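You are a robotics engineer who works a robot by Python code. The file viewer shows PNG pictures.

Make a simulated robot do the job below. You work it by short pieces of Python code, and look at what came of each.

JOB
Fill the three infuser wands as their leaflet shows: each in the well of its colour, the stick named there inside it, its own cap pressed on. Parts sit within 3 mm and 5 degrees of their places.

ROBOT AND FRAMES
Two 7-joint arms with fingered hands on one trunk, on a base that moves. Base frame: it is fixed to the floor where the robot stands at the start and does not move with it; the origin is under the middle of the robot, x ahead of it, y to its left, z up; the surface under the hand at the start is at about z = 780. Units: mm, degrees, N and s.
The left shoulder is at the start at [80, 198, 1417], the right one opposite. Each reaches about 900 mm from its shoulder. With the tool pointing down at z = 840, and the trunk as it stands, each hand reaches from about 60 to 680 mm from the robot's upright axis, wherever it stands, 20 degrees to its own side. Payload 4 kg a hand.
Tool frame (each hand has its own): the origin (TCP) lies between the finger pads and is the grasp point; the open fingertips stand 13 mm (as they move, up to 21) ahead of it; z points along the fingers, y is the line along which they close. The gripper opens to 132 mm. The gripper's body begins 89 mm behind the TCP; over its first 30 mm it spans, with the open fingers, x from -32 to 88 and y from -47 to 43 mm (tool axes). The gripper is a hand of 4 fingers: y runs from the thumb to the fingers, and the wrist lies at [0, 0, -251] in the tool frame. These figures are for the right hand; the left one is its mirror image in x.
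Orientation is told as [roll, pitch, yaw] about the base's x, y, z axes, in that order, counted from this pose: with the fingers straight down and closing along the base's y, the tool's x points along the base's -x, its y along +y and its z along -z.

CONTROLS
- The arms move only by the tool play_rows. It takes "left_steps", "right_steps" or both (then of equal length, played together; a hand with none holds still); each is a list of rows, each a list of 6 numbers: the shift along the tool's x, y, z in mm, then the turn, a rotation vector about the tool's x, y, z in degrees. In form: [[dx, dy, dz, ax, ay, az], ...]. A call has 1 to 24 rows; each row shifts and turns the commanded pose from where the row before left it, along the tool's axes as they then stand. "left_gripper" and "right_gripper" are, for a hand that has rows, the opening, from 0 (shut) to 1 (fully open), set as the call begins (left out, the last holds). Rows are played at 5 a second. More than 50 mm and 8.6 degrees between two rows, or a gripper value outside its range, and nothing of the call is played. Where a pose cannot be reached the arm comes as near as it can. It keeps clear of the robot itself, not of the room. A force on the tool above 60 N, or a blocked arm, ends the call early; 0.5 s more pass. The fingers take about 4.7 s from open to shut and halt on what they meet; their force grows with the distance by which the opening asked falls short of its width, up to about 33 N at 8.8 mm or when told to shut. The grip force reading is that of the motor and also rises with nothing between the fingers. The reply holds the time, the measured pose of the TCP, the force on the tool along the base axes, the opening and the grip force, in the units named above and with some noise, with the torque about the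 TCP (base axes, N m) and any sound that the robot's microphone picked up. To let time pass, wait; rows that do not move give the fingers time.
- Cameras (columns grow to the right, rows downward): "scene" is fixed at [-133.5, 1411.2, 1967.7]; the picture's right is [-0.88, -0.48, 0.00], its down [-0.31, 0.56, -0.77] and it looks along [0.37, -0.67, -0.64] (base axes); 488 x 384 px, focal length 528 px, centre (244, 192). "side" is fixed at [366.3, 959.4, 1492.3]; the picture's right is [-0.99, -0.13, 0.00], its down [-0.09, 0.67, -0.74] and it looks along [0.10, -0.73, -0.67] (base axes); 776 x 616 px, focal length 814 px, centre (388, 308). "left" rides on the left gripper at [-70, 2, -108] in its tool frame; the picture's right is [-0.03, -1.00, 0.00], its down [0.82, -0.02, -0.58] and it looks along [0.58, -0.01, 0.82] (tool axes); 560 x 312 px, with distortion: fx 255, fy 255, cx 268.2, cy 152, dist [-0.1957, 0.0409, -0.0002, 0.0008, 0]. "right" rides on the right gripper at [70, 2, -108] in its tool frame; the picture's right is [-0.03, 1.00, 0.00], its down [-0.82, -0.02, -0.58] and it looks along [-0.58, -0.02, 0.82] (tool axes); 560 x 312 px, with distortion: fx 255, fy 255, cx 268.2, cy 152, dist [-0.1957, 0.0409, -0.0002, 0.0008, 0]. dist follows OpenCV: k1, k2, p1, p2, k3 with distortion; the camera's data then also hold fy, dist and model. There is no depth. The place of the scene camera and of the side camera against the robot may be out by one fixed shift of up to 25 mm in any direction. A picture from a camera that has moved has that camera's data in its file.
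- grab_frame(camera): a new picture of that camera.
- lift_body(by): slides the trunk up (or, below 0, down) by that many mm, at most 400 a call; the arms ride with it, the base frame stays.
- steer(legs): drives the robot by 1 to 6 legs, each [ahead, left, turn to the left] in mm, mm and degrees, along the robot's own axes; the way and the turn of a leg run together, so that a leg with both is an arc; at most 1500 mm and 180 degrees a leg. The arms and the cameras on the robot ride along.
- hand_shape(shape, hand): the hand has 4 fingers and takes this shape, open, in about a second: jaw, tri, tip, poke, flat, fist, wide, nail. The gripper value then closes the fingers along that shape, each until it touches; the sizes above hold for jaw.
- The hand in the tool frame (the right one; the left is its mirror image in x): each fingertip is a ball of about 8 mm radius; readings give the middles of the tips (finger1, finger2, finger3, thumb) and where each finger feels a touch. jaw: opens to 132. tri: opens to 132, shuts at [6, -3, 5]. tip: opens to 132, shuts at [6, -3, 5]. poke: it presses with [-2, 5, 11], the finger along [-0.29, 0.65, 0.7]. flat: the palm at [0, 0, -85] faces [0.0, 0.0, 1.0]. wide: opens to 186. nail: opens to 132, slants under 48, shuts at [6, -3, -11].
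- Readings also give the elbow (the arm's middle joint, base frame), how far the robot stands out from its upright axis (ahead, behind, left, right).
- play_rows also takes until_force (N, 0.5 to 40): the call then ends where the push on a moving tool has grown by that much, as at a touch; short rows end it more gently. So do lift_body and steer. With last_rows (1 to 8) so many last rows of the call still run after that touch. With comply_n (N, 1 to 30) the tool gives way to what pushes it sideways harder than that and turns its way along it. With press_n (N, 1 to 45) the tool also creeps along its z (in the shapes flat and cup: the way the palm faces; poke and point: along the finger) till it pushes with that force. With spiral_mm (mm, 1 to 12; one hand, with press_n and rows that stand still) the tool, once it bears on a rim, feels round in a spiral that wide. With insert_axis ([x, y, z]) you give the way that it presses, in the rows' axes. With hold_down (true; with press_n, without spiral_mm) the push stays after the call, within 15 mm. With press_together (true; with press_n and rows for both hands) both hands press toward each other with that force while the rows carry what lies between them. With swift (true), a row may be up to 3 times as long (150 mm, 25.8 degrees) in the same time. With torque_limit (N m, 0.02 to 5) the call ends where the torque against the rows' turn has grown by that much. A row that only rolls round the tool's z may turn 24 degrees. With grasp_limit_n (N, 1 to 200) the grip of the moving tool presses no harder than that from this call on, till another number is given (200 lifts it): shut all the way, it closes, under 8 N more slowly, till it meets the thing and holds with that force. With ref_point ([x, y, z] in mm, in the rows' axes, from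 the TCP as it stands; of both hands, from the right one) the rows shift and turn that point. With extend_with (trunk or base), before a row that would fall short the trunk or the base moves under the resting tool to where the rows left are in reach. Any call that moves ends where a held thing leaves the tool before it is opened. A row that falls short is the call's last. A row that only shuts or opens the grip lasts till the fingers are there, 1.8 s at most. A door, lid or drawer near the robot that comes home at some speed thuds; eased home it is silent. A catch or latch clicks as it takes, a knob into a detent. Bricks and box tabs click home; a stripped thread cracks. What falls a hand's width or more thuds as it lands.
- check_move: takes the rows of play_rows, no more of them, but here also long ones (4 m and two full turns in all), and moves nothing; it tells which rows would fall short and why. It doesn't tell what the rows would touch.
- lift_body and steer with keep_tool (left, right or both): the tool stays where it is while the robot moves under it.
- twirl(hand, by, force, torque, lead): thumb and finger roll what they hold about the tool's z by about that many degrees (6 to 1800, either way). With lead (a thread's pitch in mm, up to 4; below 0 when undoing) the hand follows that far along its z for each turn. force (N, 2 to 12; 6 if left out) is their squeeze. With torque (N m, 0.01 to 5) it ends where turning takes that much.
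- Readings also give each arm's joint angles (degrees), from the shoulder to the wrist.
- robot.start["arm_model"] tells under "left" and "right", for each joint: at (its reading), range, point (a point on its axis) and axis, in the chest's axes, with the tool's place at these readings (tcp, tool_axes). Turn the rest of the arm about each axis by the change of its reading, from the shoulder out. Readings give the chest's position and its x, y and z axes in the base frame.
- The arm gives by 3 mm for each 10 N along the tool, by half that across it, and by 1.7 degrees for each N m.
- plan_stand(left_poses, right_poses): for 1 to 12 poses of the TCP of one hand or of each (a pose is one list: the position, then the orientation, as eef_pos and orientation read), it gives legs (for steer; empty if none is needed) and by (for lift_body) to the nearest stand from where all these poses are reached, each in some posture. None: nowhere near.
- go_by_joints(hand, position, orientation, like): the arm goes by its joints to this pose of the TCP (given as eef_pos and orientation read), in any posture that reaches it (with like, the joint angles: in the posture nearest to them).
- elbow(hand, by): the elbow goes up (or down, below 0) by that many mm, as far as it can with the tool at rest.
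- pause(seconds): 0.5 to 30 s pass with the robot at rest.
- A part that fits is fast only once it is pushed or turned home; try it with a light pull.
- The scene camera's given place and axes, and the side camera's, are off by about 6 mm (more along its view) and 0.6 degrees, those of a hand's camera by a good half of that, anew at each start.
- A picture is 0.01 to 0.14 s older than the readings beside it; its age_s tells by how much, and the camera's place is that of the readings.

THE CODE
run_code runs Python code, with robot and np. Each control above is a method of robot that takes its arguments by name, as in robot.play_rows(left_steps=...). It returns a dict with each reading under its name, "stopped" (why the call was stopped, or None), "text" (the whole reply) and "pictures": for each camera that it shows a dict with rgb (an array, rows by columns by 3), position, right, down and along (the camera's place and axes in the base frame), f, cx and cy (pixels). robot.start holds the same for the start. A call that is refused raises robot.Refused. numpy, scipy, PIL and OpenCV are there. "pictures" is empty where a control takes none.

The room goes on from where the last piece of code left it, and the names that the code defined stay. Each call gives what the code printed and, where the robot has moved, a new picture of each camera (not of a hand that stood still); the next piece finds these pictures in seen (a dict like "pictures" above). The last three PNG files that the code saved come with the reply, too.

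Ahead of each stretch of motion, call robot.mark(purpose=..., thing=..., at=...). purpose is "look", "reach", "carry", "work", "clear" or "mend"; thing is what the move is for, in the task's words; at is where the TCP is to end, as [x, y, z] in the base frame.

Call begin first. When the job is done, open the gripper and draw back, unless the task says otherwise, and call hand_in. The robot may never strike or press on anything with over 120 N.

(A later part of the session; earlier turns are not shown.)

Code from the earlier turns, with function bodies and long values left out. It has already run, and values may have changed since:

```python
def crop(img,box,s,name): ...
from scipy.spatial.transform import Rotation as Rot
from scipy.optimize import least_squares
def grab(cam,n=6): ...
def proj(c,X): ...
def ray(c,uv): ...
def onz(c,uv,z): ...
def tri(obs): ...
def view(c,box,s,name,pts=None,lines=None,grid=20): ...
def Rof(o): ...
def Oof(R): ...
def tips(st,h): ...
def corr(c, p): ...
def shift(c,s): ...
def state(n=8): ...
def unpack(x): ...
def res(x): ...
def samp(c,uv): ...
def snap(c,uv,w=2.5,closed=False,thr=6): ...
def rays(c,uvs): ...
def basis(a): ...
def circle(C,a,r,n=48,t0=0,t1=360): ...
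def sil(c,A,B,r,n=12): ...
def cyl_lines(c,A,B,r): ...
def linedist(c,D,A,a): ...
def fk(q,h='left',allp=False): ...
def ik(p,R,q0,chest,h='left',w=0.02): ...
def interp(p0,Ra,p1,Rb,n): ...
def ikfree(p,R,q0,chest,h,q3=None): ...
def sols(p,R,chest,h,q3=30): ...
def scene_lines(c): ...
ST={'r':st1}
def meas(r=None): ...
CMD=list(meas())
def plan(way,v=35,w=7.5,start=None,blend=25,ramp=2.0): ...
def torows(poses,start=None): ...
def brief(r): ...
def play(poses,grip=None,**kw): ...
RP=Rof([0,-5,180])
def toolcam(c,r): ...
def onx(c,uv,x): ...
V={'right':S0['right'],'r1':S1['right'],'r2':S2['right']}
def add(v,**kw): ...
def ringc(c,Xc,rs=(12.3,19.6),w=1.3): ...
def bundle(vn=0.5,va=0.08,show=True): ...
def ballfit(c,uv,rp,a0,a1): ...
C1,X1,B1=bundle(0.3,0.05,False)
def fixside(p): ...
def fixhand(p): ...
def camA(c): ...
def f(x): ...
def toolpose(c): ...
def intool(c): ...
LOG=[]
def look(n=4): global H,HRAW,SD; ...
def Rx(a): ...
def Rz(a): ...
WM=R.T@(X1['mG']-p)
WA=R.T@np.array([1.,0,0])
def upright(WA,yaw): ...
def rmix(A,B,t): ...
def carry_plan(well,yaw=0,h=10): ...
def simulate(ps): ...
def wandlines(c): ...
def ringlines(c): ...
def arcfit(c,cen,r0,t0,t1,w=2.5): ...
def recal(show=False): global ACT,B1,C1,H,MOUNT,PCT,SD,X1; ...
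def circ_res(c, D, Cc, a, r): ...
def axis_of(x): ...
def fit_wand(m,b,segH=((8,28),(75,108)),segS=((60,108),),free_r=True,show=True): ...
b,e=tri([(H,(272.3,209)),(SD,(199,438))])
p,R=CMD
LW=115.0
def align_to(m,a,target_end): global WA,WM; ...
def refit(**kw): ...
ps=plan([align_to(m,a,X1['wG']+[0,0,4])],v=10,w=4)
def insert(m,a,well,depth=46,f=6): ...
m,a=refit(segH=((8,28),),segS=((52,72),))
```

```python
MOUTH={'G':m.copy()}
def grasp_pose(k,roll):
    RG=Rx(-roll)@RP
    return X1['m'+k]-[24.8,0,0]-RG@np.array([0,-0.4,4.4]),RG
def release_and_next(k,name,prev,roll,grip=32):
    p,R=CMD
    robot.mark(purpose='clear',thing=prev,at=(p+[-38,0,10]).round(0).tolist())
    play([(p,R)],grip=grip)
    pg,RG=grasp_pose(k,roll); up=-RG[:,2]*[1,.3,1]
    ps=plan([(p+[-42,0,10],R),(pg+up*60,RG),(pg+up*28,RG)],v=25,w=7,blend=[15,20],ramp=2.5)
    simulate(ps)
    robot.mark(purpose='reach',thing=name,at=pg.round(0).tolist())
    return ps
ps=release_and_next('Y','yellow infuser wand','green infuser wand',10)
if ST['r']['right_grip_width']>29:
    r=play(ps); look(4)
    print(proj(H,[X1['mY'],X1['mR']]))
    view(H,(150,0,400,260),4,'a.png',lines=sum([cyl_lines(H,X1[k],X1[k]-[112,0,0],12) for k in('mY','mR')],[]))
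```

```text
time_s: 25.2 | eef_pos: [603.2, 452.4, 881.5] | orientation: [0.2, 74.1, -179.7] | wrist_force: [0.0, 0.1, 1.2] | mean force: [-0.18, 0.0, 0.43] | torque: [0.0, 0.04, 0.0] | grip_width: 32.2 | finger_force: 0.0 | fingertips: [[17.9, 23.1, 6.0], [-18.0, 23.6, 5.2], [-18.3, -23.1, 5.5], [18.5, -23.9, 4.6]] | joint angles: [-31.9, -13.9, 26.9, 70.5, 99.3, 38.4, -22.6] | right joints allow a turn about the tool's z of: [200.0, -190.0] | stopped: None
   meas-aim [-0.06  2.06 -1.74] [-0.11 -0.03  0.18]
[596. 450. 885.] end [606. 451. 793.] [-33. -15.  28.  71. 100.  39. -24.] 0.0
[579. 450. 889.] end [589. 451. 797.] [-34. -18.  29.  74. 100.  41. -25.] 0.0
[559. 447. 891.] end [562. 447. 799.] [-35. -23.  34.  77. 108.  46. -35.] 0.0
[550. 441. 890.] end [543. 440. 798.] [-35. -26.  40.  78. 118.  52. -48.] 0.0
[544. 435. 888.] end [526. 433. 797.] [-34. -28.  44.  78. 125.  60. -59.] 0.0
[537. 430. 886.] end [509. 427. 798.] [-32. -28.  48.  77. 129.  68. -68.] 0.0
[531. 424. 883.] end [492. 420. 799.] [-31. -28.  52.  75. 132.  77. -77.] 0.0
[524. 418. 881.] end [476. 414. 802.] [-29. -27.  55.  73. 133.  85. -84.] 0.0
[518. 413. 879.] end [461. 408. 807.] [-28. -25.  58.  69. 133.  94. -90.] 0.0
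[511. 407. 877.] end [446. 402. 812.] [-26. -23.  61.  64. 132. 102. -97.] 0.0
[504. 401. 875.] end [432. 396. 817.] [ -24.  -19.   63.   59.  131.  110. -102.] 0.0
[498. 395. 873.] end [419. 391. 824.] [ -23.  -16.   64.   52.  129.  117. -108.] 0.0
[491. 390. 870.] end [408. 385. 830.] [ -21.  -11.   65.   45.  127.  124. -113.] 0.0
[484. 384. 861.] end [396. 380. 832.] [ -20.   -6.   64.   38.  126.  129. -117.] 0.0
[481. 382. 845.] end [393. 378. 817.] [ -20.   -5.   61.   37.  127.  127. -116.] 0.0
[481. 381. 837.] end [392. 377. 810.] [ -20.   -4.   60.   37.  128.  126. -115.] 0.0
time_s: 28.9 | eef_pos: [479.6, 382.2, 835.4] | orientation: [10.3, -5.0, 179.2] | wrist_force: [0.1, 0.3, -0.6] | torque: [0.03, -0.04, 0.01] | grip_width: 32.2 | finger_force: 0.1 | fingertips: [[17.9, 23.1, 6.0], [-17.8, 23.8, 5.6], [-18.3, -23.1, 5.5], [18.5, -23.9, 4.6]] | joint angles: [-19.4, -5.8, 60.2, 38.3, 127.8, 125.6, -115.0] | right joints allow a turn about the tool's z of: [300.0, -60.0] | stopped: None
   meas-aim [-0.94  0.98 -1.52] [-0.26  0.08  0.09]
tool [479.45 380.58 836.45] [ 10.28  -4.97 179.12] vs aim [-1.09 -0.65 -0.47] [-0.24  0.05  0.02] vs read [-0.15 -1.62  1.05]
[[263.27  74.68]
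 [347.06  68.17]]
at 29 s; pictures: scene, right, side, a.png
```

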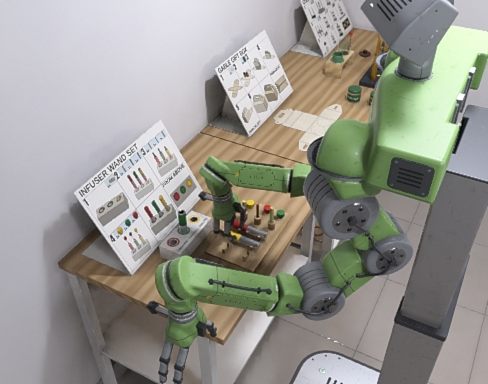

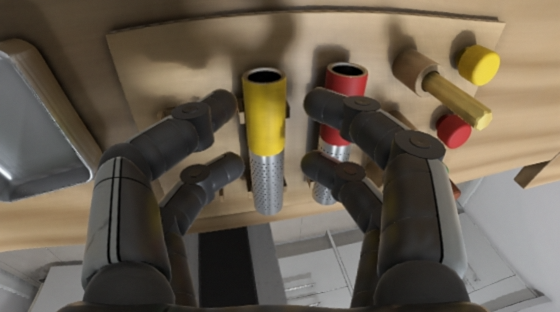

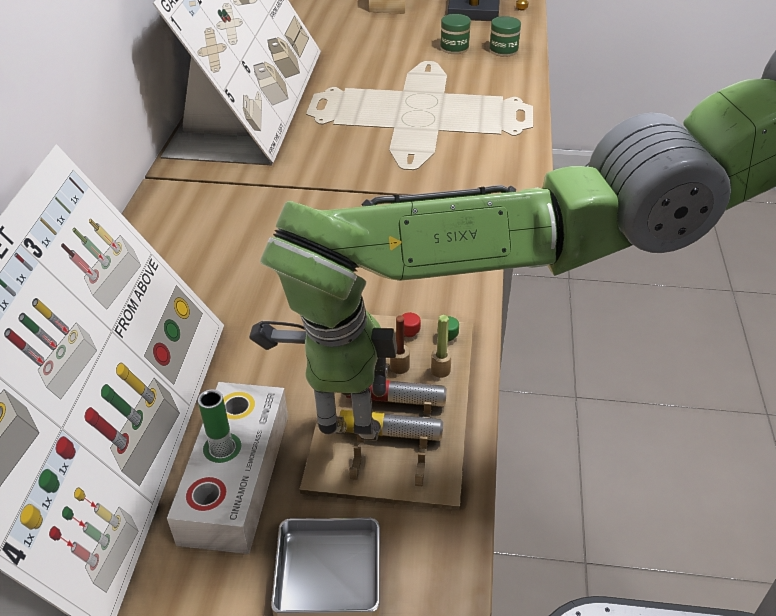

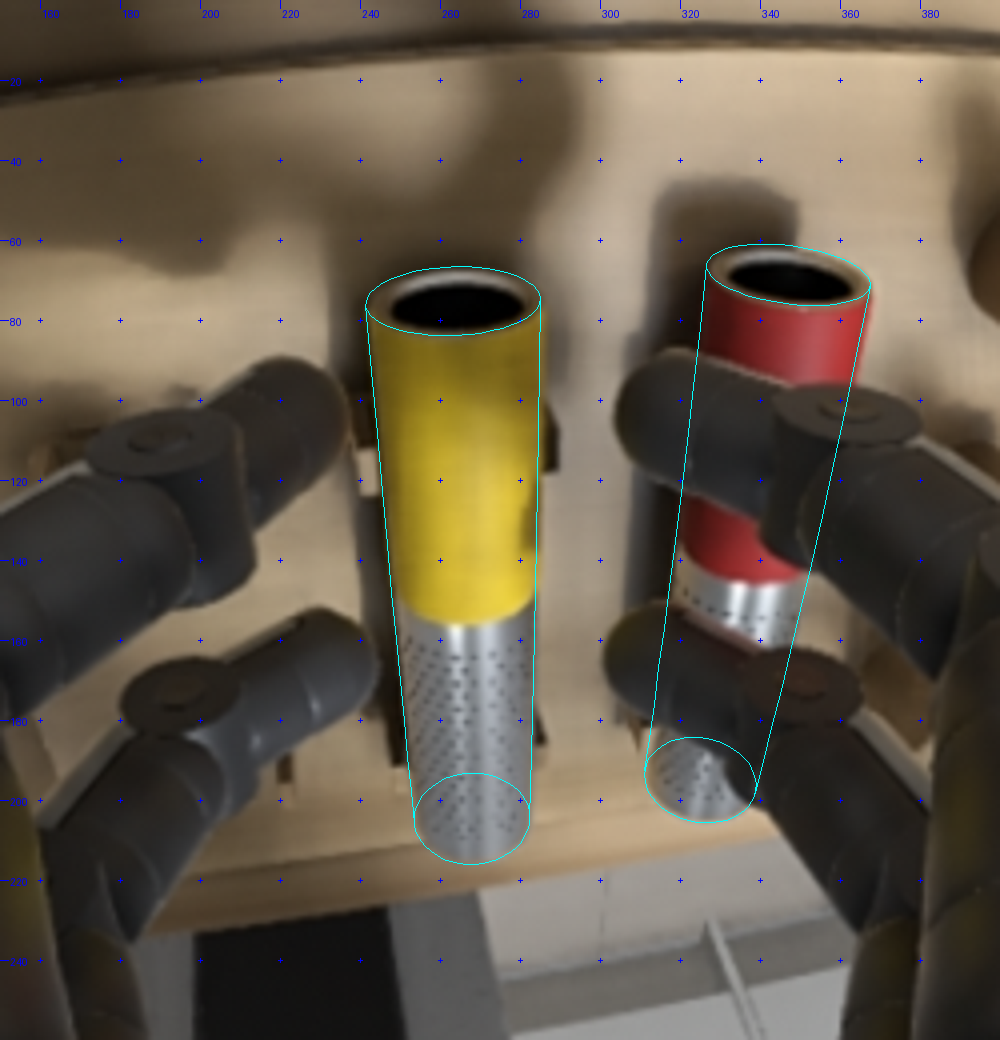

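```python
pg,RG=grasp_pose('Y',10); pg=pg+[-0.5,-0.3,0.6]; print(pg)
r=play(plan([(pg,RG)],v=8,w=3,ramp=1),until_force=8)
if not r['stopped']:
    r=play([tuple(CMD)],grip=0,grasp_limit_n=18); look(3)
    p,R=CMD; WM=R.T@(X1['mY']-p); WA=R.T@np.array([1.,0,0]); print(WM,WA)
    view(H,(150,0,400,260),4,'a.png',lines=sum([cyl_lines(H,X1[k],X1[k]-[112,0,0],12) for k in('mY','mR')],[]))
    ps=carry_plan(X1['wY'],h=10); simulate(ps)
```

```text
[477.6  379.47 810.05]
time_s: 30.2 | eef_pos: [478.1, 382.7, 810.6] | orientation: [10.3, -5.0, 179.2] | wrist_force: [-0.5, -0.4, -0.6] | torque: [0.01, 0.0, -0.04] | grip_width: 32.2 | finger_force: 0.1 | fingertips: [[17.9, 23.1, 6.0], [-17.8, 23.8, 5.6], [-18.3, -23.1, 5.5], [18.5, -23.9, 4.6]] | joint angles: [-19.4, -4.3, 55.4, 38.5, 130.7, 120.9, -111.7] | right joints allow a turn about the tool's z of: [290.0, -70.0] | stopped: None
   meas-aim [0.5  3.23 0.55] [-0.26  0.08  0.09]
time_s: 31.6 | eef_pos: [477.7, 382.6, 810.8] | orientation: [10.3, -5.0, 179.2] | wrist_force: [-0.9, -0.3, -0.1] | mean force: [-0.04, 0.17, 0.26] | torque: [-0.04, 0.06, -0.01] | grip_width: 20.3 | finger_force: 18.1 | fingertips: [[17.7, 17.4, 4.3], [-18.1, 17.5, 4.3], [-18.2, -16.3, 4.3], [19.4, -16.0, 4.9]] | touch: [[17.9, 12.6, 5.9], [-18.5, 12.1, 5.2], [-17.4, -12.1, 6.4], [19.3, -10.7, 4.0]] | joint angles: [-19.4, -4.3, 55.4, 38.6, 130.7, 121.0, -111.7] | right joints allow a turn about the tool's z of: [290.0, -70.0] | stopped: None
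   meas-aim [0.1  3.13 0.75] [-0.26  0.08  0.09]
tool [478.03 380.85 809.8 ] [ 10.27  -5.01 179.32] vs aim [ 0.43  1.38 -0.25] [-0.23  0.09  0.21] vs read [ 0.33 -1.75 -1.  ]
[24.82  0.67  2.74] [ 1.    0.   -0.09]
[478. 381. 817.] end [388. 379. 812.] [ -20.   -4.   56.   38.  130.  122. -113.] 0.0
[478. 381. 832.] end [388. 379. 827.] [ -20.   -5.   59.   38.  128.  125. -115.] 0.0
[479. 381. 853.] end [389. 379. 847.] [ -20.   -7.   63.   38.  126.  128. -117.] 0.0
[487. 382. 871.] end [397. 379. 856.] [ -20.  -11.   66.   44.  126.  126. -116.] 0.0
[494. 382. 882.] end [407. 380. 859.] [ -21.  -16.   67.   50.  127.  122. -113.] 0.0
[502. 383. 893.] end [418. 380. 861.] [ -22.  -19.   67.   56.  128.  117. -110.] 0.0
[510. 384. 903.] end [429. 380. 863.] [ -22.  -22.   67.   62.  129.  112. -106.] 0.0
[518. 385. 912.] end [442. 381. 864.] [ -23.  -25.   66.   67.  130.  106. -103.] 0.0
[526. 386. 920.] end [455. 381. 864.] [-24. -27.  64.  71. 132.  99. -99.] 0.0
[535. 386. 927.] end [469. 382. 864.] [-24. -29.  62.  75. 133.  92. -94.] 0.0
[543. 387. 932.] end [485. 383. 863.] [-25. -30.  59.  78. 133.  84. -89.] 0.0
[552. 388. 936.] end [500. 384. 861.] [-25. -31.  56.  81. 134.  76. -84.] 0.0
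[560. 389. 939.] end [517. 385. 860.] [-25. -32.  53.  82. 133.  68. -78.] 0.0
[569. 390. 941.] end [534. 386. 858.] [-25. -31.  49.  83. 132.  59. -72.] 0.0
[578. 391. 943.] end [551. 388. 857.] [-25. -30.  45.  83. 129.  50. -64.] 0.0
[587. 392. 945.] end [569. 389. 856.] [-25. -28.  40.  83. 124.  42. -54.] 0.0
[596. 393. 946.] end [587. 391. 856.] [-24. -24.  34.  83. 116.  35. -42.] 0.0
[605. 393. 947.] end [605. 392. 856.] [-24. -19.  25.  84. 102.  29. -26.] 0.0
[609. 394. 938.] end [614. 393. 847.] [-23. -15.  18.  84.  89.  27. -12.] 0.0
[609. 394. 931.] end [614. 393. 840.] [-23. -14.  16.  83.  87.  27.  -9.] 0.0
at 32 s; pictures: scene, right, side, a.png
```

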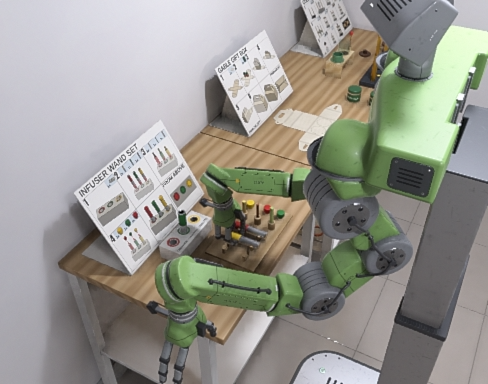

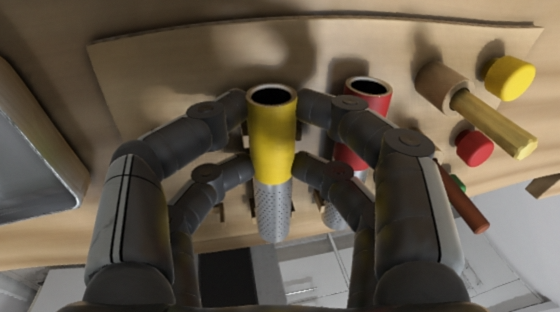

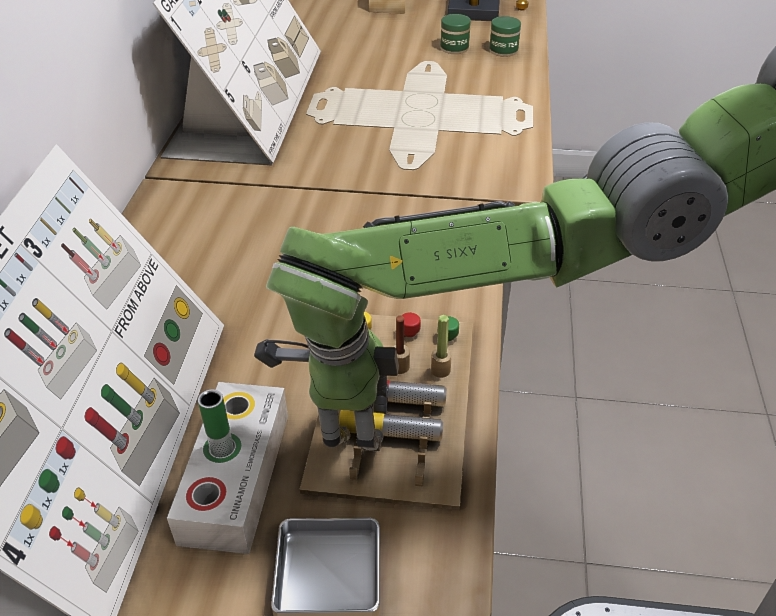

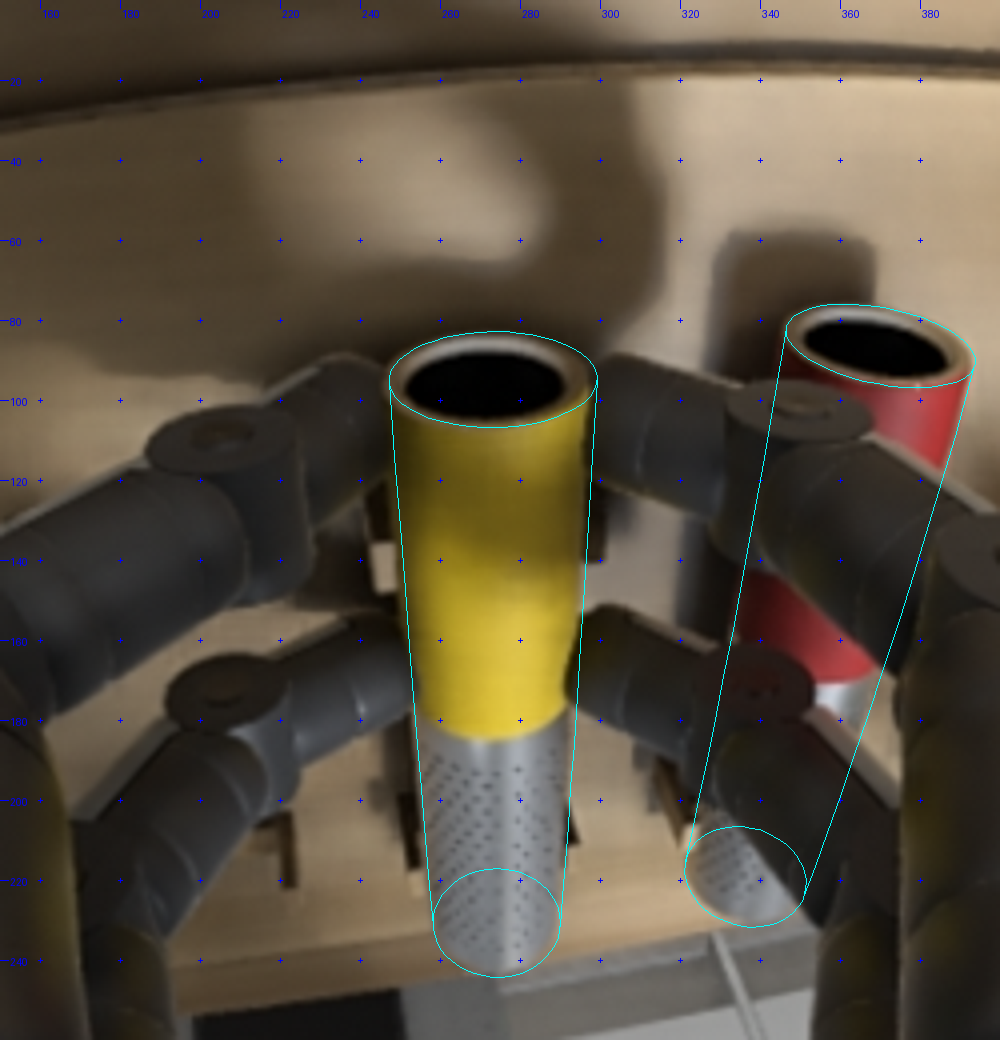

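```python
WM[1]=0.0; ps=carry_plan(X1['wY'],h=8)
robot.mark(purpose='carry',thing='yellow infuser wand',at=[609,393,882])
r=play(ps); look(6)
view(H,(150,60,400,312),5,'a.png',lines=wandlines(H)+ringlines(H))
view(SD,(150,290,300,480),6,'b.png',lines=wandlines(SD)+ringlines(SD))
```

```text
time_s: 36.1 | eef_pos: [608.4, 393.9, 927.6] | orientation: [-1.9, 84.7, 178.3] | wrist_force: [-0.1, -1.1, -1.6] | torque: [0.01, -0.03, 0.04] | grip_width: 20.2 | finger_force: 18.4 | fingertips: [[17.4, 17.5, 4.7], [-18.4, 16.0, 3.9], [-18.2, -16.3, 4.3], [19.4, -16.0, 4.9]] | touch: [[17.5, 10.7, 5.6], [-17.7, 12.6, 4.3], [-17.8, -10.9, 5.9], [18.1, -10.0, 4.0]] | joint angles: [-22.7, -14.3, 16.3, 83.7, 86.6, 26.6, -7.9] | right joints allow a turn about the tool's z of: [180.0, -210.0] | stopped: None
   meas-aim [-0.77  0.67 -1.23] [0.39 0.24 0.19]
tool [609.76 392.79 929.52] [ -2.27  84.65 177.82] vs aim [ 0.59 -0.44  0.69] [0.43 0.29 0.08] vs read [ 1.36 -1.11  1.92]
at 36 s; pictures: scene, right, side, a.png, b.png
```

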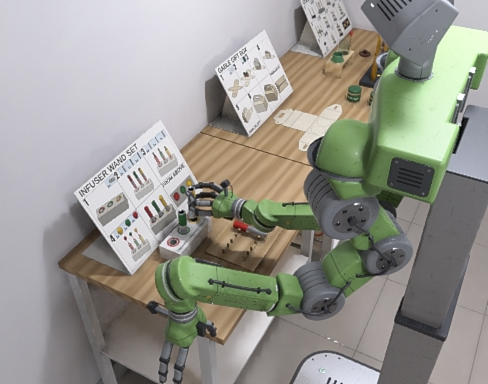

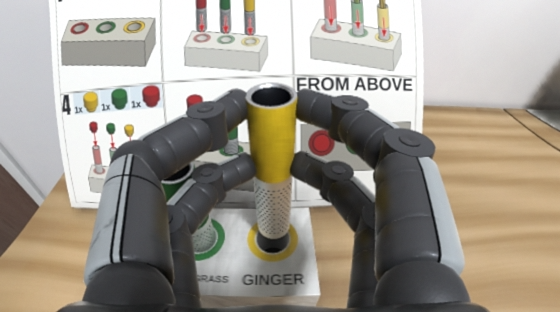

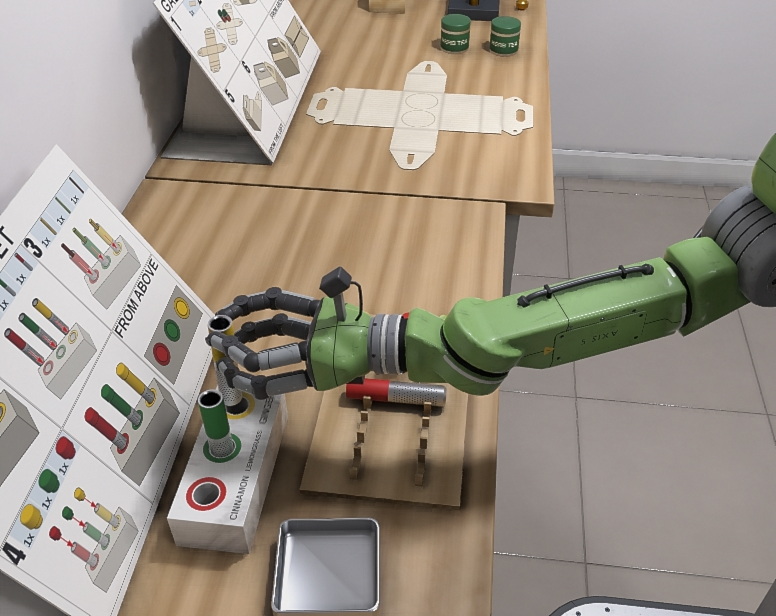

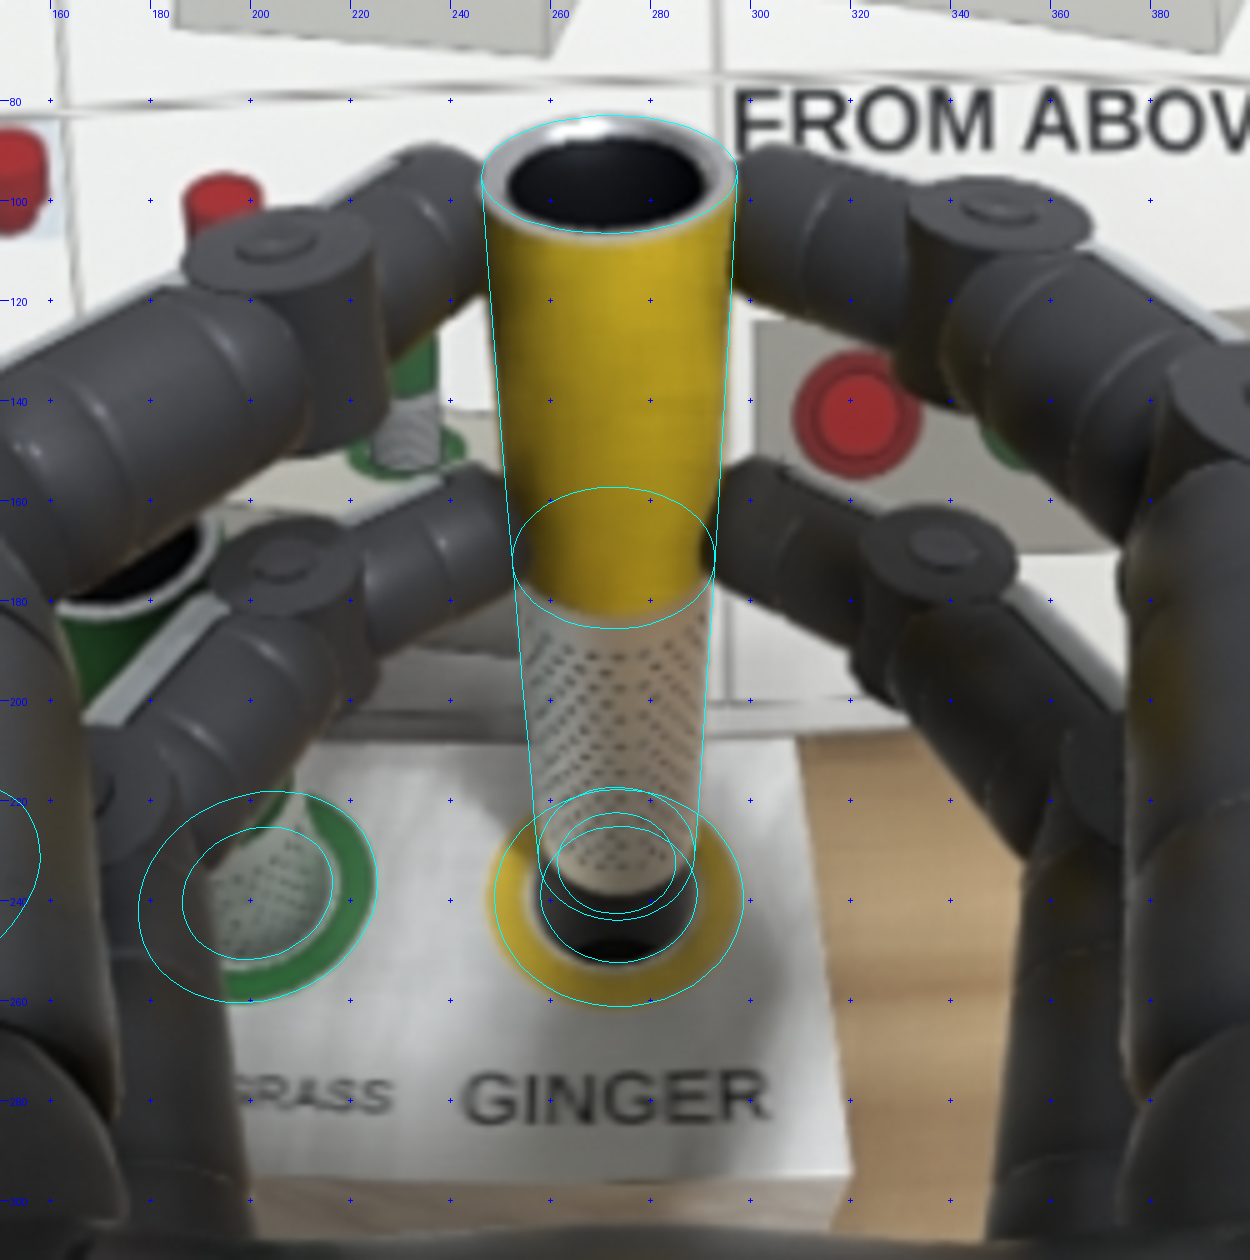

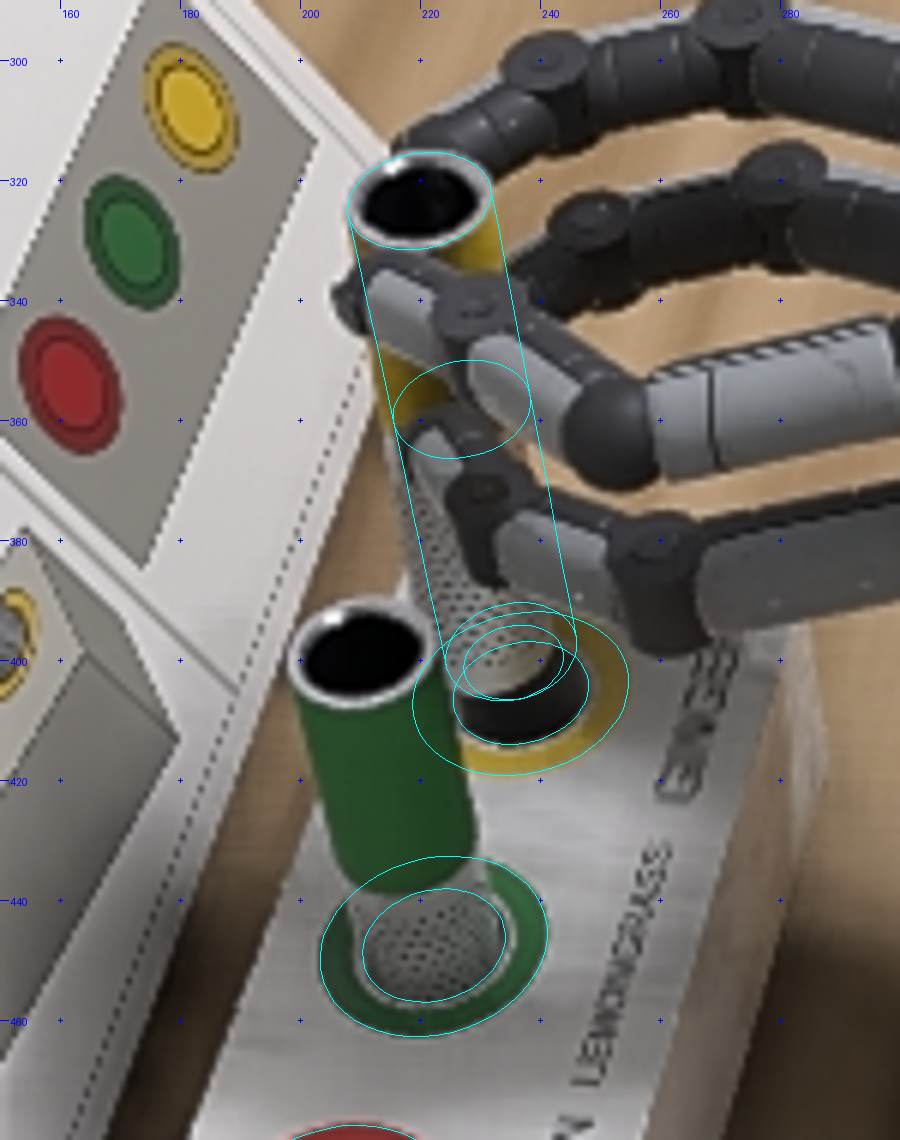

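```python
def anchor(k,t0=60,t1=300):
    cc=arcfit(H,X1[k],19.75,t0,t1,2.2); d=X1[k]-cc; u=(cc-H['position']); u/=np.linalg.norm(u); d-=u*(d@u)
    print('anchor',d); H['position']=H['position']+d; CMD[0]=CMD[0]+d
anchor('wY')
m,e=tri([(H,(271.2,96.3)),(SD,(219.8,323.3))]); print(m,e)
b,e=tri([(H,(273,227.5)),(SD,(232,399.5))]); print(b,e,np.linalg.norm(m-b))
m,a=fit_wand(m,b,segH=((8,30),(65,108)))
```

```text
anchor [-0.   -0.83 -0.01]
[615.21 391.96 952.89] [array([ 0.48, -0.74]), array([0.13, 0.39])]
[618.45 392.95 839.16] [array([-0.02,  0.06]), array([-0.04, -0.03])] 113.78023422761105
mouth [615.16 392.07 952.64] tilt [-1.65 -0.23] r [12.04  9.18] end [618.47 392.54 837.69] rms 0.1817970784862083
at 36 s; pictures: a.png, b.png
```

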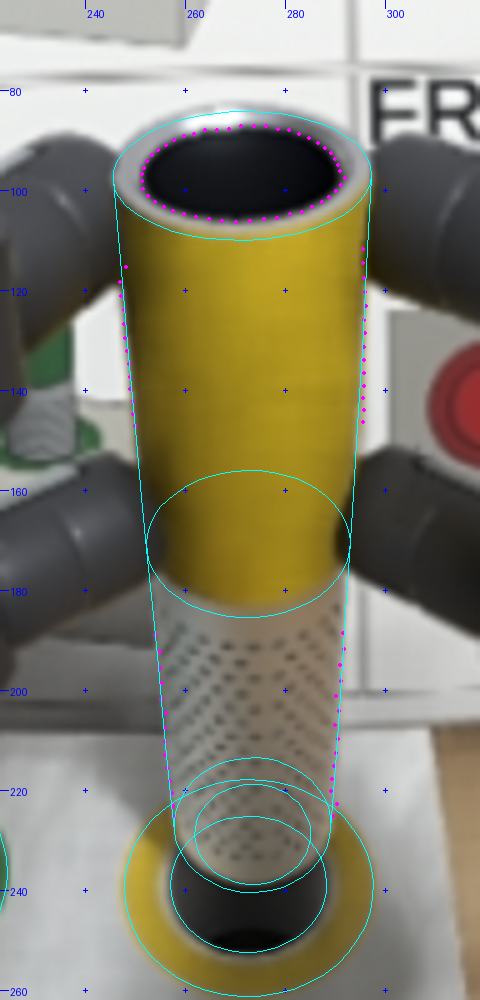

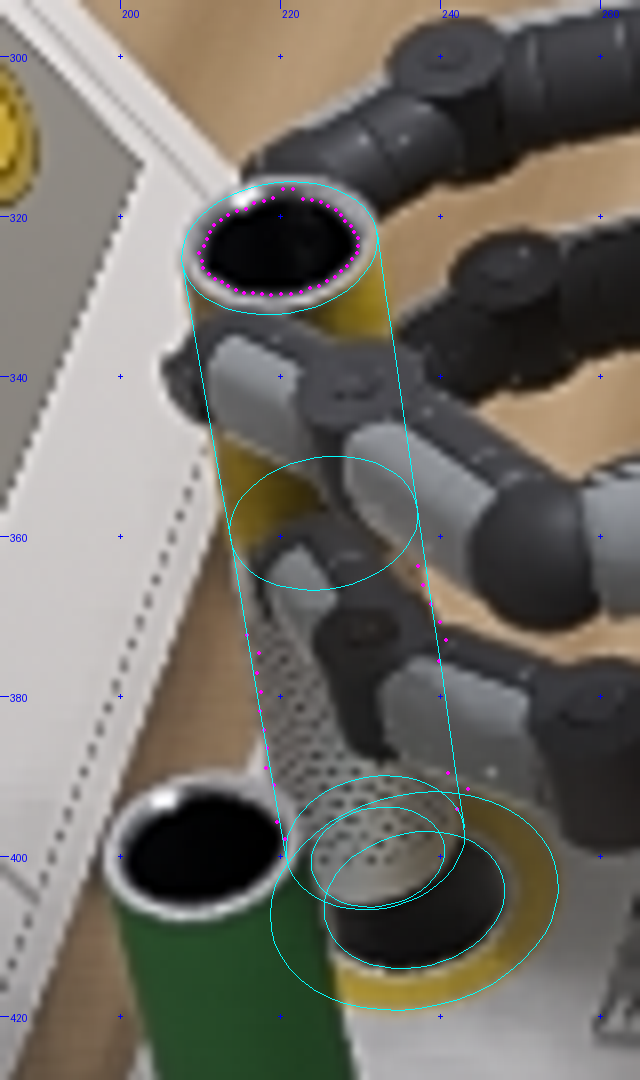

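```python
def insert(m,a,well,depth=44,f=6):
    A=align_to(m,a,well+[0,0,3.5]); B=(A[0]-[0,0,depth+3.5],A[1])
    return play(plan([A,B],v=4,w=2,blend=1,ramp=1),until_force=f)
r=insert(m,a,X1['wY']); look(4); m,a=refit(segH=((8,30),),segS=((52,72),),show=False)
```

```text
time_s: 39.6 | eef_pos: [608.1, 394.4, 882.5] | orientation: [0.0, 83.1, 179.9] | wrist_force: [-0.4, 0.2, 1.1] | torque: [0.02, 0.1, 0.03] | grip_width: 20.3 | finger_force: 18.0 | fingertips: [[17.4, 17.5, 4.7], [-18.4, 16.0, 3.9], [-18.2, -16.3, 4.3], [18.1, -16.1, 5.0]] | touch: [[17.5, 11.9, 4.8], [-17.7, 10.6, 5.2], [-18.5, -11.7, 5.7], [17.7, -12.2, 3.3]] | joint angles: [-22.8, -9.1, 9.3, 79.0, 75.4, 27.0, 4.6] | right joints allow a turn about the tool's z of: [170.0, -210.0] | stopped in row 14 (right hand): the force on the tool changed by as much as was asked; the commanded pose now lies on the row's line, as far along as the tool got | stopped: stopped in row 14 (right hand): the force on the tool changed by as much as was asked; the commanded pose now lies on the row's line, as far along as the tool got
   meas-aim [0.08 1.27 4.14] [ 0.02 -0.09 -0.18]
tool [609.67 393.03 883.12] [ -0.39  83.11 179.56] vs aim [ 1.57 -1.37  0.62] [ 0.05 -0.01  0.05] vs read [ 1.57 -1.37  0.62]
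mouth [615.   393.33 906.59] tilt [ 0.01 -0.43] r [11.95  9.03] end [614.97 394.2  791.6 ] rms 0.10816640006005551
in tool [23.95 -0.33  2.47] [ 0.39 -6.87] was [23.53 -0.18  3.23] [ 0.02 -6.99]
at 40 s; pictures: scene, right, side
```

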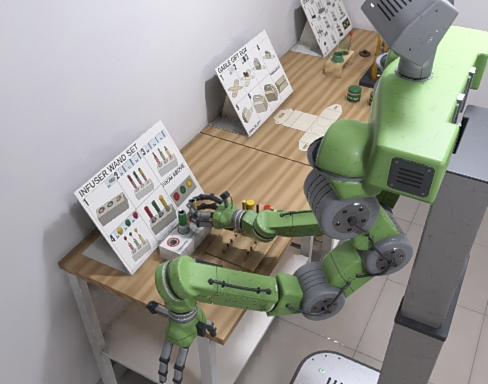

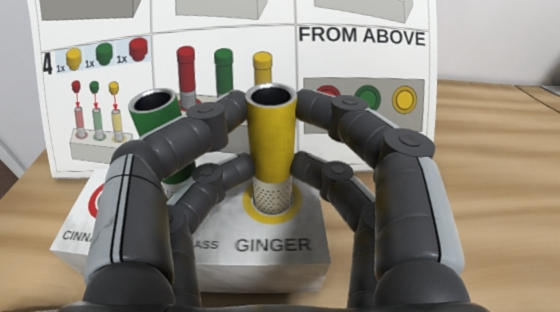

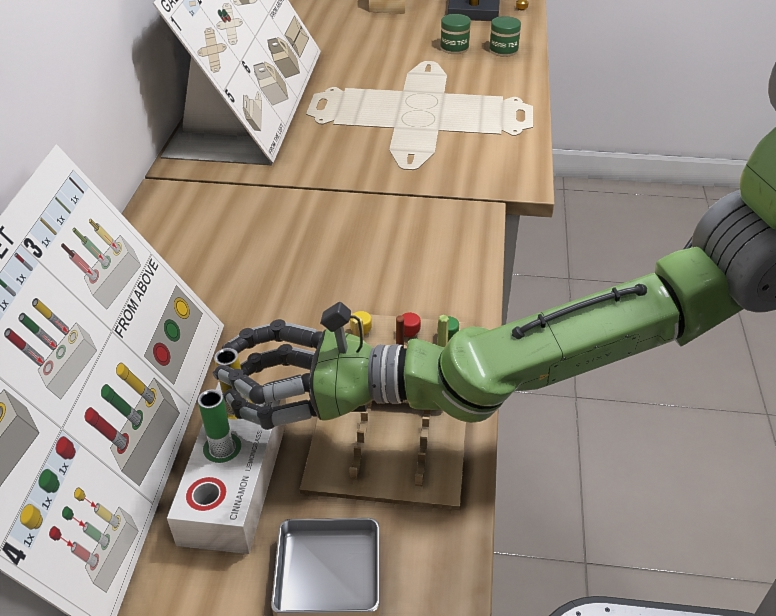

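```python
MOUTH['Y']=m.copy()
def side_in_tool(entry):
    p,R=toolpose(fixhand(entry[0])); c=fixside(entry[1]); d=dict(c); d['position']=R.T@(c['position']-p)
    for k in ('right','down','along'): d[k]=R.T@c[k]
    return d
tc=side_in_tool(LOG[-2])
for uv,x in [((240.8,300),27),((275,291.5),27.5),((248.5,326),-9),((280.5,318),-8.5),((229.5,341.5),27),((230.5,372),-9),((259.5,380),-8.5),((270,286.5),22)]: print(onx(tc,uv,x))
def hand_pts(w):
    t=w/2+7.8; out=[]
    for x in (18,-18):
        for s in (1,-1):
            J=np.array([[x,s*t,5,8],[x,s*(t+15.5),-11,9],[x,s*(t/2+39),-42,10.5],[x,s*36,-90,11]])
            for A,B in zip(J[:-1],J[1:]): out+=list(np.linspace(A,B,8))
    for x in (-18,0,18):
        for y in (-30,0,30):
            for z in (-106,-130,-150): out.append([x,y,z,19])
    out+=[[0,0,-185,38],[0,0,-220,55],[0,0,-251,70],[74,0,-118,20],[-42,0,-145,22]]
    return np.array(out)
def obst(skip=()):
    O={}
    for k in 'YRG':
        s=X1['st'+k]; O['st'+k]=(s-[0,0,2],np.r_[s[:2],790],6); O['h'+k]=(np.r_[s[:2],806],np.r_[s[:2],790],13)
        w=X1['w'+k]; O['w'+k]=(np.r_[w[:2],900],w,12)
    return {k:v for k,v in O.items() if k not in skip}
def clearance(ps,pts,O):
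    best={}
    dense=[]
    for A,B in zip([tuple(CMD)]+ps[:-1],ps): dense+=interp(A[0],A[1],B[0],B[1],3)
    for i,(p,R) in enumerate(dense):
        Q=p+pts[:,:3]@R.T
        for k,(A,B,rr) in O.items():
            t=np.clip((Q-A)@(B-A)/((B-A)@(B-A)),0,1); d=(np.linalg.norm(Q-A-t[:,None]*(B-A),axis=1)-pts[:,3]-rr).min()
            if d<best.get(k,(1e9,))[0]: best[k]=(round(float(d),1),i//3)
        d=(Q[:,2]-pts[:,3]).min()-787
        if d<best.get('board',(1e9,))[0]: best['board']=(round(float(d),1),i//3)
    return best
p,R=CMD
for roll in (15,18,20):
    pg,RG=grasp_pose('R',roll); up=-RG[:,2]*[1,.6,1]
    ps=plan([(p+[-42,0,10],R),(pg+up*65+[0,6,0],RG),(pg+up*28,RG)],v=25,w=7,blend=[15,20],ramp=2.5)
    print(roll,len(ps),clearance(ps+[(pg,RG)],hand_pts(30),obst(['wR'])))
```

```text
[ 27.    33.03 -10.47]
[ 27.5   46.18 -43.64]
[ -9.    32.59 -10.85]
[ -8.5   45.11 -42.83]
[ 27.   -27.48 -15.45]
[ -9.   -33.94  -9.77]
[ -8.5  -44.05 -42.27]
[ 22.    60.41 -33.78]
15 17 {'stY': (1.4, 17), 'hY': (8.0, 17), 'wY': (2.5, 0), 'stR': (8.2, 17), 'hR': (12.9, 17), 'stG': (52.2, 17), 'hG': (48.9, 17), 'wG': (4.5, 0), 'board': (2.1, 17)}
18 17 {'stY': (4.6, 17), 'hY': (9.4, 17), 'wY': (2.5, 0), 'stR': (10.6, 17), 'hR': (14.3, 17), 'stG': (52.8, 17), 'hG': (49.6, 17), 'wG': (4.5, 0), 'board': (1.0, 17)}
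20 17 {'stY': (6.6, 17), 'hY': (10.4, 17), 'wY': (2.5, 0), 'stR': (12.4, 17), 'hR': (15.1, 17), 'stG': (53.1, 17), 'hG': (49.9, 17), 'wG': (4.5, 0), 'board': (0.3, 17)}
at 40 s; pictures: none, as the robot has not moved
```

```python
p,R=CMD
robot.mark(purpose='clear',thing='yellow infuser wand',at=(p+[-42,0,10]).round(0).tolist())
r=play([(p,R)],grip=31)
pg,RG=grasp_pose('R',17); pg=pg+[-0.4,0,0.5]; up=-RG[:,2]*[1,.6,1]
ps=plan([(p+[-42,0,10],R),(pg+up*65+[0,6,0],RG),(pg+up*28,RG)],v=25,w=7,blend=[15,20],ramp=2.5)
if r['right_grip_width']>28:
    robot.mark(purpose='reach',thing='red infuser wand',at=pg.round(0).tolist())
    r=play(ps); look(4)
    view(H,(150,0,560,260),3.4,'a.png',lines=sum([cyl_lines(H,X1[k],X1[k]-[112,0,0],12) for k in('mR',)],[]),pts=proj(H,[X1[k] for k in('stY','stR','capY','capR','b_fl')]))
```

```text
time_s: 41.1 | eef_pos: [608.1, 394.1, 883.4] | orientation: [0.3, 83.1, -179.6] | wrist_force: [1.4, 0.1, 0.2] | mean force: [-0.32, 0.02, 0.59] | torque: [-0.01, -0.02, -0.04] | grip_width: 30.1 | finger_force: 0.0 | fingertips: [[18.4, 23.7, 5.0], [-18.0, 23.4, 5.1], [-18.0, -23.0, 5.6], [17.9, -22.3, 5.0]] | joint angles: [-22.9, -9.0, 9.0, 79.0, 74.7, 27.1, 5.2] | right joints allow a turn about the tool's z of: [170.0, -210.0] | stopped: None
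   meas-aim [-1.57  1.07  0.28] [-0.08  0.01  0.15]
time_s: 45.1 | eef_pos: [478.1, 337.1, 835.4] | orientation: [17.1, -4.7, 178.4] | wrist_force: [0.4, 0.0, -0.8] | torque: [0.01, 0.03, -0.01] | grip_width: 30.2 | finger_force: 0.1 | fingertips: [[18.4, 23.7, 5.0], [-18.0, 23.4, 5.1], [-17.7, -23.0, 5.9], [17.9, -22.3, 5.0]] | joint angles: [-17.5, -6.7, 57.1, 42.9, 118.5, 129.2, -119.7] | right joints allow a turn about the tool's z of: [310.0, -60.0] | stopped: None
   meas-aim [-2.22  1.7  -1.11] [-0.04 -0.08 -0.13]
tool [476.76 335.38 835.6 ] [ 17.17  -4.61 178.4 ] vs aim [-3.56 -0.02 -0.92] [-0.11 -0.17 -0.13] vs read [-1.34 -1.72  0.2 ]
at 45 s; pictures: scene, right, side, a.png
```

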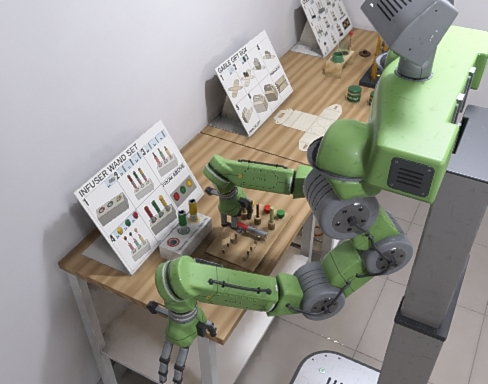

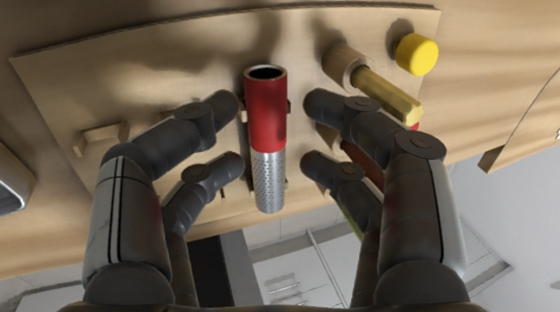

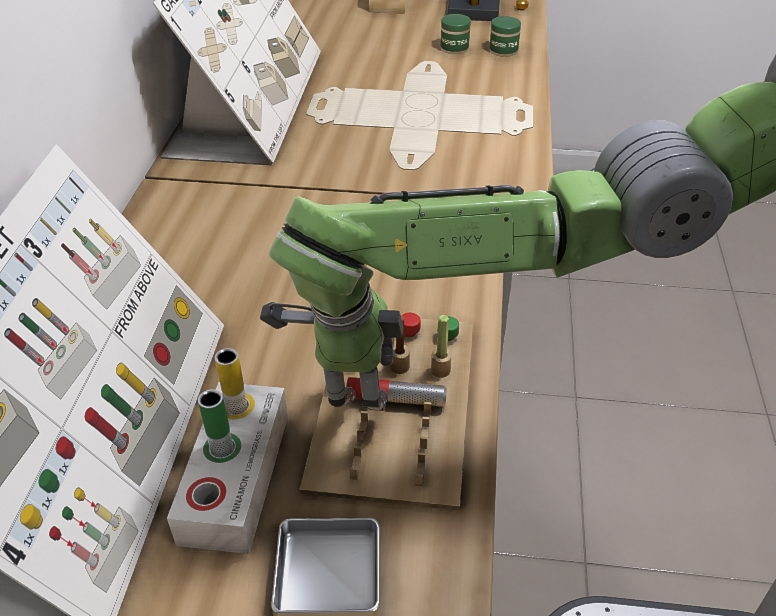

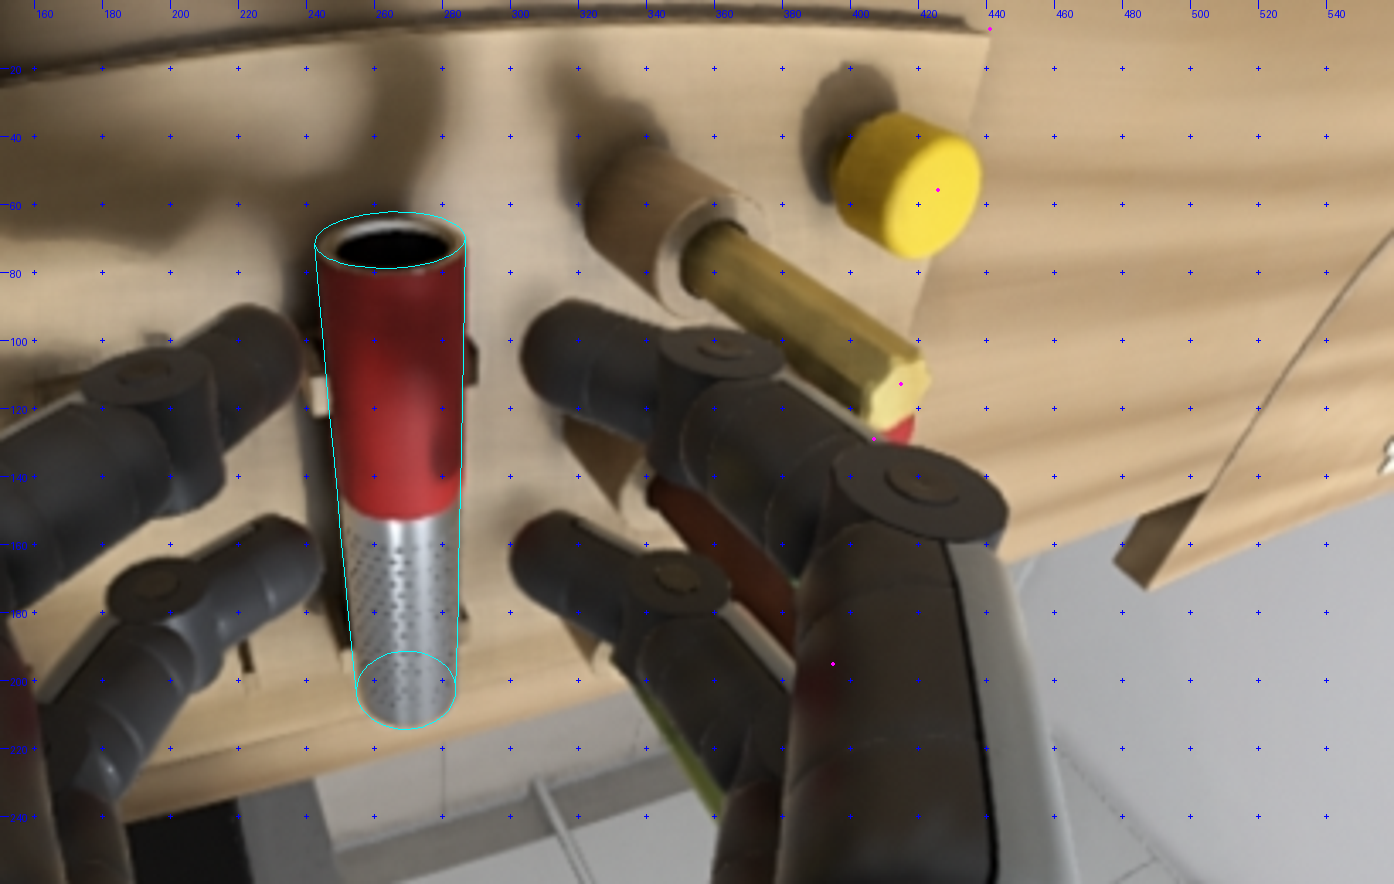

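```python
V['r5']=HRAW; add('r5',b_fl=(441.3,10.7),capY=(424.3,57.3),stY=(413.7,114.2),mR=(265.2,71.9))
pg2=pg+[0.6,0.3,-0.2]; print(pg2)
r=play(plan([(pg2,RG)],v=8,w=3,ramp=1),until_force=7)
if not r['stopped']:
    r=play([tuple(CMD)],grip=0,grasp_limit_n=18); look(3)
    p,R=CMD; WM=R.T@(X1['mR']-p); WA=R.T@np.array([1.,0,0]); print(WM,WA)
    view(H,(150,0,560,260),3.4,'a.png',lines=sum([cyl_lines(H,X1[k],X1[k]-[112,0,0],12) for k in('mR',)],[]))
    WA=np.array([np.cos(np.radians(7)),0,-np.sin(np.radians(7))]); WM[1]=-0.3
    p,R=CMD; Ru=upright(WA,0); pe=X1['wR']+[0,0,LW+8]-Ru@WM
    mid=p+(pe-p)*[.42,.6,0]; mid[2]=935
    ps=plan([(p+[0,4,50],R),(mid,rmix(R,Ru,.45)),(pe+[-8,0,18],Ru),(pe,Ru)],v=24,w=6,blend=[20,50,12],ramp=2.5); simulate(ps)
    pts=np.vstack([hand_pts(20),[np.r_[WM-WA*s,12] for s in range(10,110,8)]])
    print(clearance(ps,pts,obst(['wR'])))
```

```text
[478.48 330.81 809.64]
time_s: 46.6 | eef_pos: [481.1, 332.0, 810.5] | orientation: [17.1, -4.6, 178.4] | wrist_force: [0.1, 0.7, 2.2] | torque: [0.06, -0.04, 0.0] | grip_width: 30.4 | finger_force: 0.0 | fingertips: [[18.4, 23.7, 5.0], [-18.0, 23.4, 5.1], [-17.7, -23.0, 5.9], [18.0, -22.4, 5.0]] | touch: [-, -, -, [23.0, -25.2, 14.4]] | joint angles: [-16.8, -4.4, 51.8, 42.8, 121.9, 123.9, -116.3] | right joints allow a turn about the tool's z of: [300.0, -60.0] | stopped: None
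   meas-aim [2.62 1.19 0.86] [-0.04 -0.18 -0.13]
time_s: 47.9 | eef_pos: [480.6, 331.9, 809.8] | orientation: [17.1, -4.7, 178.4] | wrist_force: [0.1, 0.9, 0.3] | mean force: [-0.05, 0.21, 0.49] | torque: [0.02, 0.0, 0.01] | grip_width: 20.4 | finger_force: 18.1 | fingertips: [[17.5, 17.1, 5.8], [-17.6, 17.2, 4.6], [-18.3, -15.8, 5.6], [18.0, -17.5, 3.6]] | touch: [[18.2, 10.3, 3.5], [-18.1, 11.2, 4.3], [-16.6, -12.0, 5.0], [18.0, -11.5, 5.0]] | joint angles: [-16.8, -4.4, 51.7, 42.8, 121.9, 123.8, -116.3] | right joints allow a turn about the tool's z of: [300.0, -60.0] | stopped: None
   meas-aim [2.12 1.09 0.16] [-0.04 -0.08 -0.13]
tool [480.78 330.46 809.7 ] [ 17.09  -4.64 178.37] vs aim [ 2.31 -0.35  0.07] [-0.04 -0.14 -0.17] vs read [ 0.18 -1.44 -0.1 ]
[22.23 -0.63  2.82] [ 1.   -0.   -0.09]
[481. 331. 817.] end [388. 329. 808.] [ -17.   -4.   53.   42.  121.  125. -117.] 0.0
[481. 332. 833.] end [388. 330. 825.] [ -17.   -5.   56.   42.  119.  128. -120.] 0.0
[482. 337. 856.] end [389. 335. 845.] [ -18.   -7.   60.   42.  117.  132. -122.] 0.0
[489. 350. 871.] end [398. 347. 853.] [ -20.  -10.   62.   47.  117.  130. -119.] 0.0
[497. 365. 882.] end [408. 361. 855.] [ -22.  -12.   62.   53.  118.  126. -115.] 0.0
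[504. 380. 893.] end [418. 375. 857.] [ -24.  -14.   61.   58.  120.  122. -111.] 0.0
[512. 395. 904.] end [430. 389. 859.] [ -27.  -16.   61.   62.  120.  118. -106.] 0.0
[520. 409. 914.] end [443. 403. 862.] [ -29.  -17.   59.   66.  121.  113. -101.] 0.0
[527. 422. 922.] end [456. 415. 862.] [-31. -18.  58.  70. 122. 107. -96.] 0.0
[535. 433. 928.] end [470. 427. 862.] [-33. -19.  55.  72. 122. 100. -91.] 0.0
[543. 444. 933.] end [484. 438. 860.] [-35. -20.  53.  75. 122.  94. -85.] 0.0
[551. 454. 937.] end [500. 448. 859.] [-36. -20.  50.  76. 121.  87. -79.] 0.0
[558. 463. 940.] end [515. 457. 857.] [-37. -20.  47.  77. 120.  79. -72.] 0.0
[566. 472. 942.] end [531. 467. 855.] [-38. -19.  44.  78. 118.  72. -65.] 0.0
[574. 480. 944.] end [548. 476. 854.] [-39. -18.  41.  77. 114.  65. -57.] 0.0
[581. 488. 945.] end [564. 485. 854.] [-40. -16.  37.  77. 109.  59. -47.] 0.0
[589. 497. 947.] end [581. 495. 854.] [-40. -14.  32.  75. 102.  53. -37.] 0.0
[597. 505. 948.] end [598. 505. 854.] [-41. -10.  27.  74.  92.  49. -25.] 0.0
[605. 509. 938.] end [611. 509. 845.] [-40.  -6.  23.  71.  85.  47. -16.] 0.0
[608. 509. 932.] end [614. 509. 838.] [-40.  -5.  21.  70.  84.  46. -14.] 0.0
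{'stY': (6.7, 0), 'hY': (13.9, 0), 'wY': (28.9, 0), 'stR': (13.3, 0), 'hR': (19.4, 0), 'stG': (36.9, 0), 'hG': (29.9, 0), 'wG': (13.2, 19), 'board': (4.8, 0)}
at 48 s; pictures: scene, right, side, a.png
```

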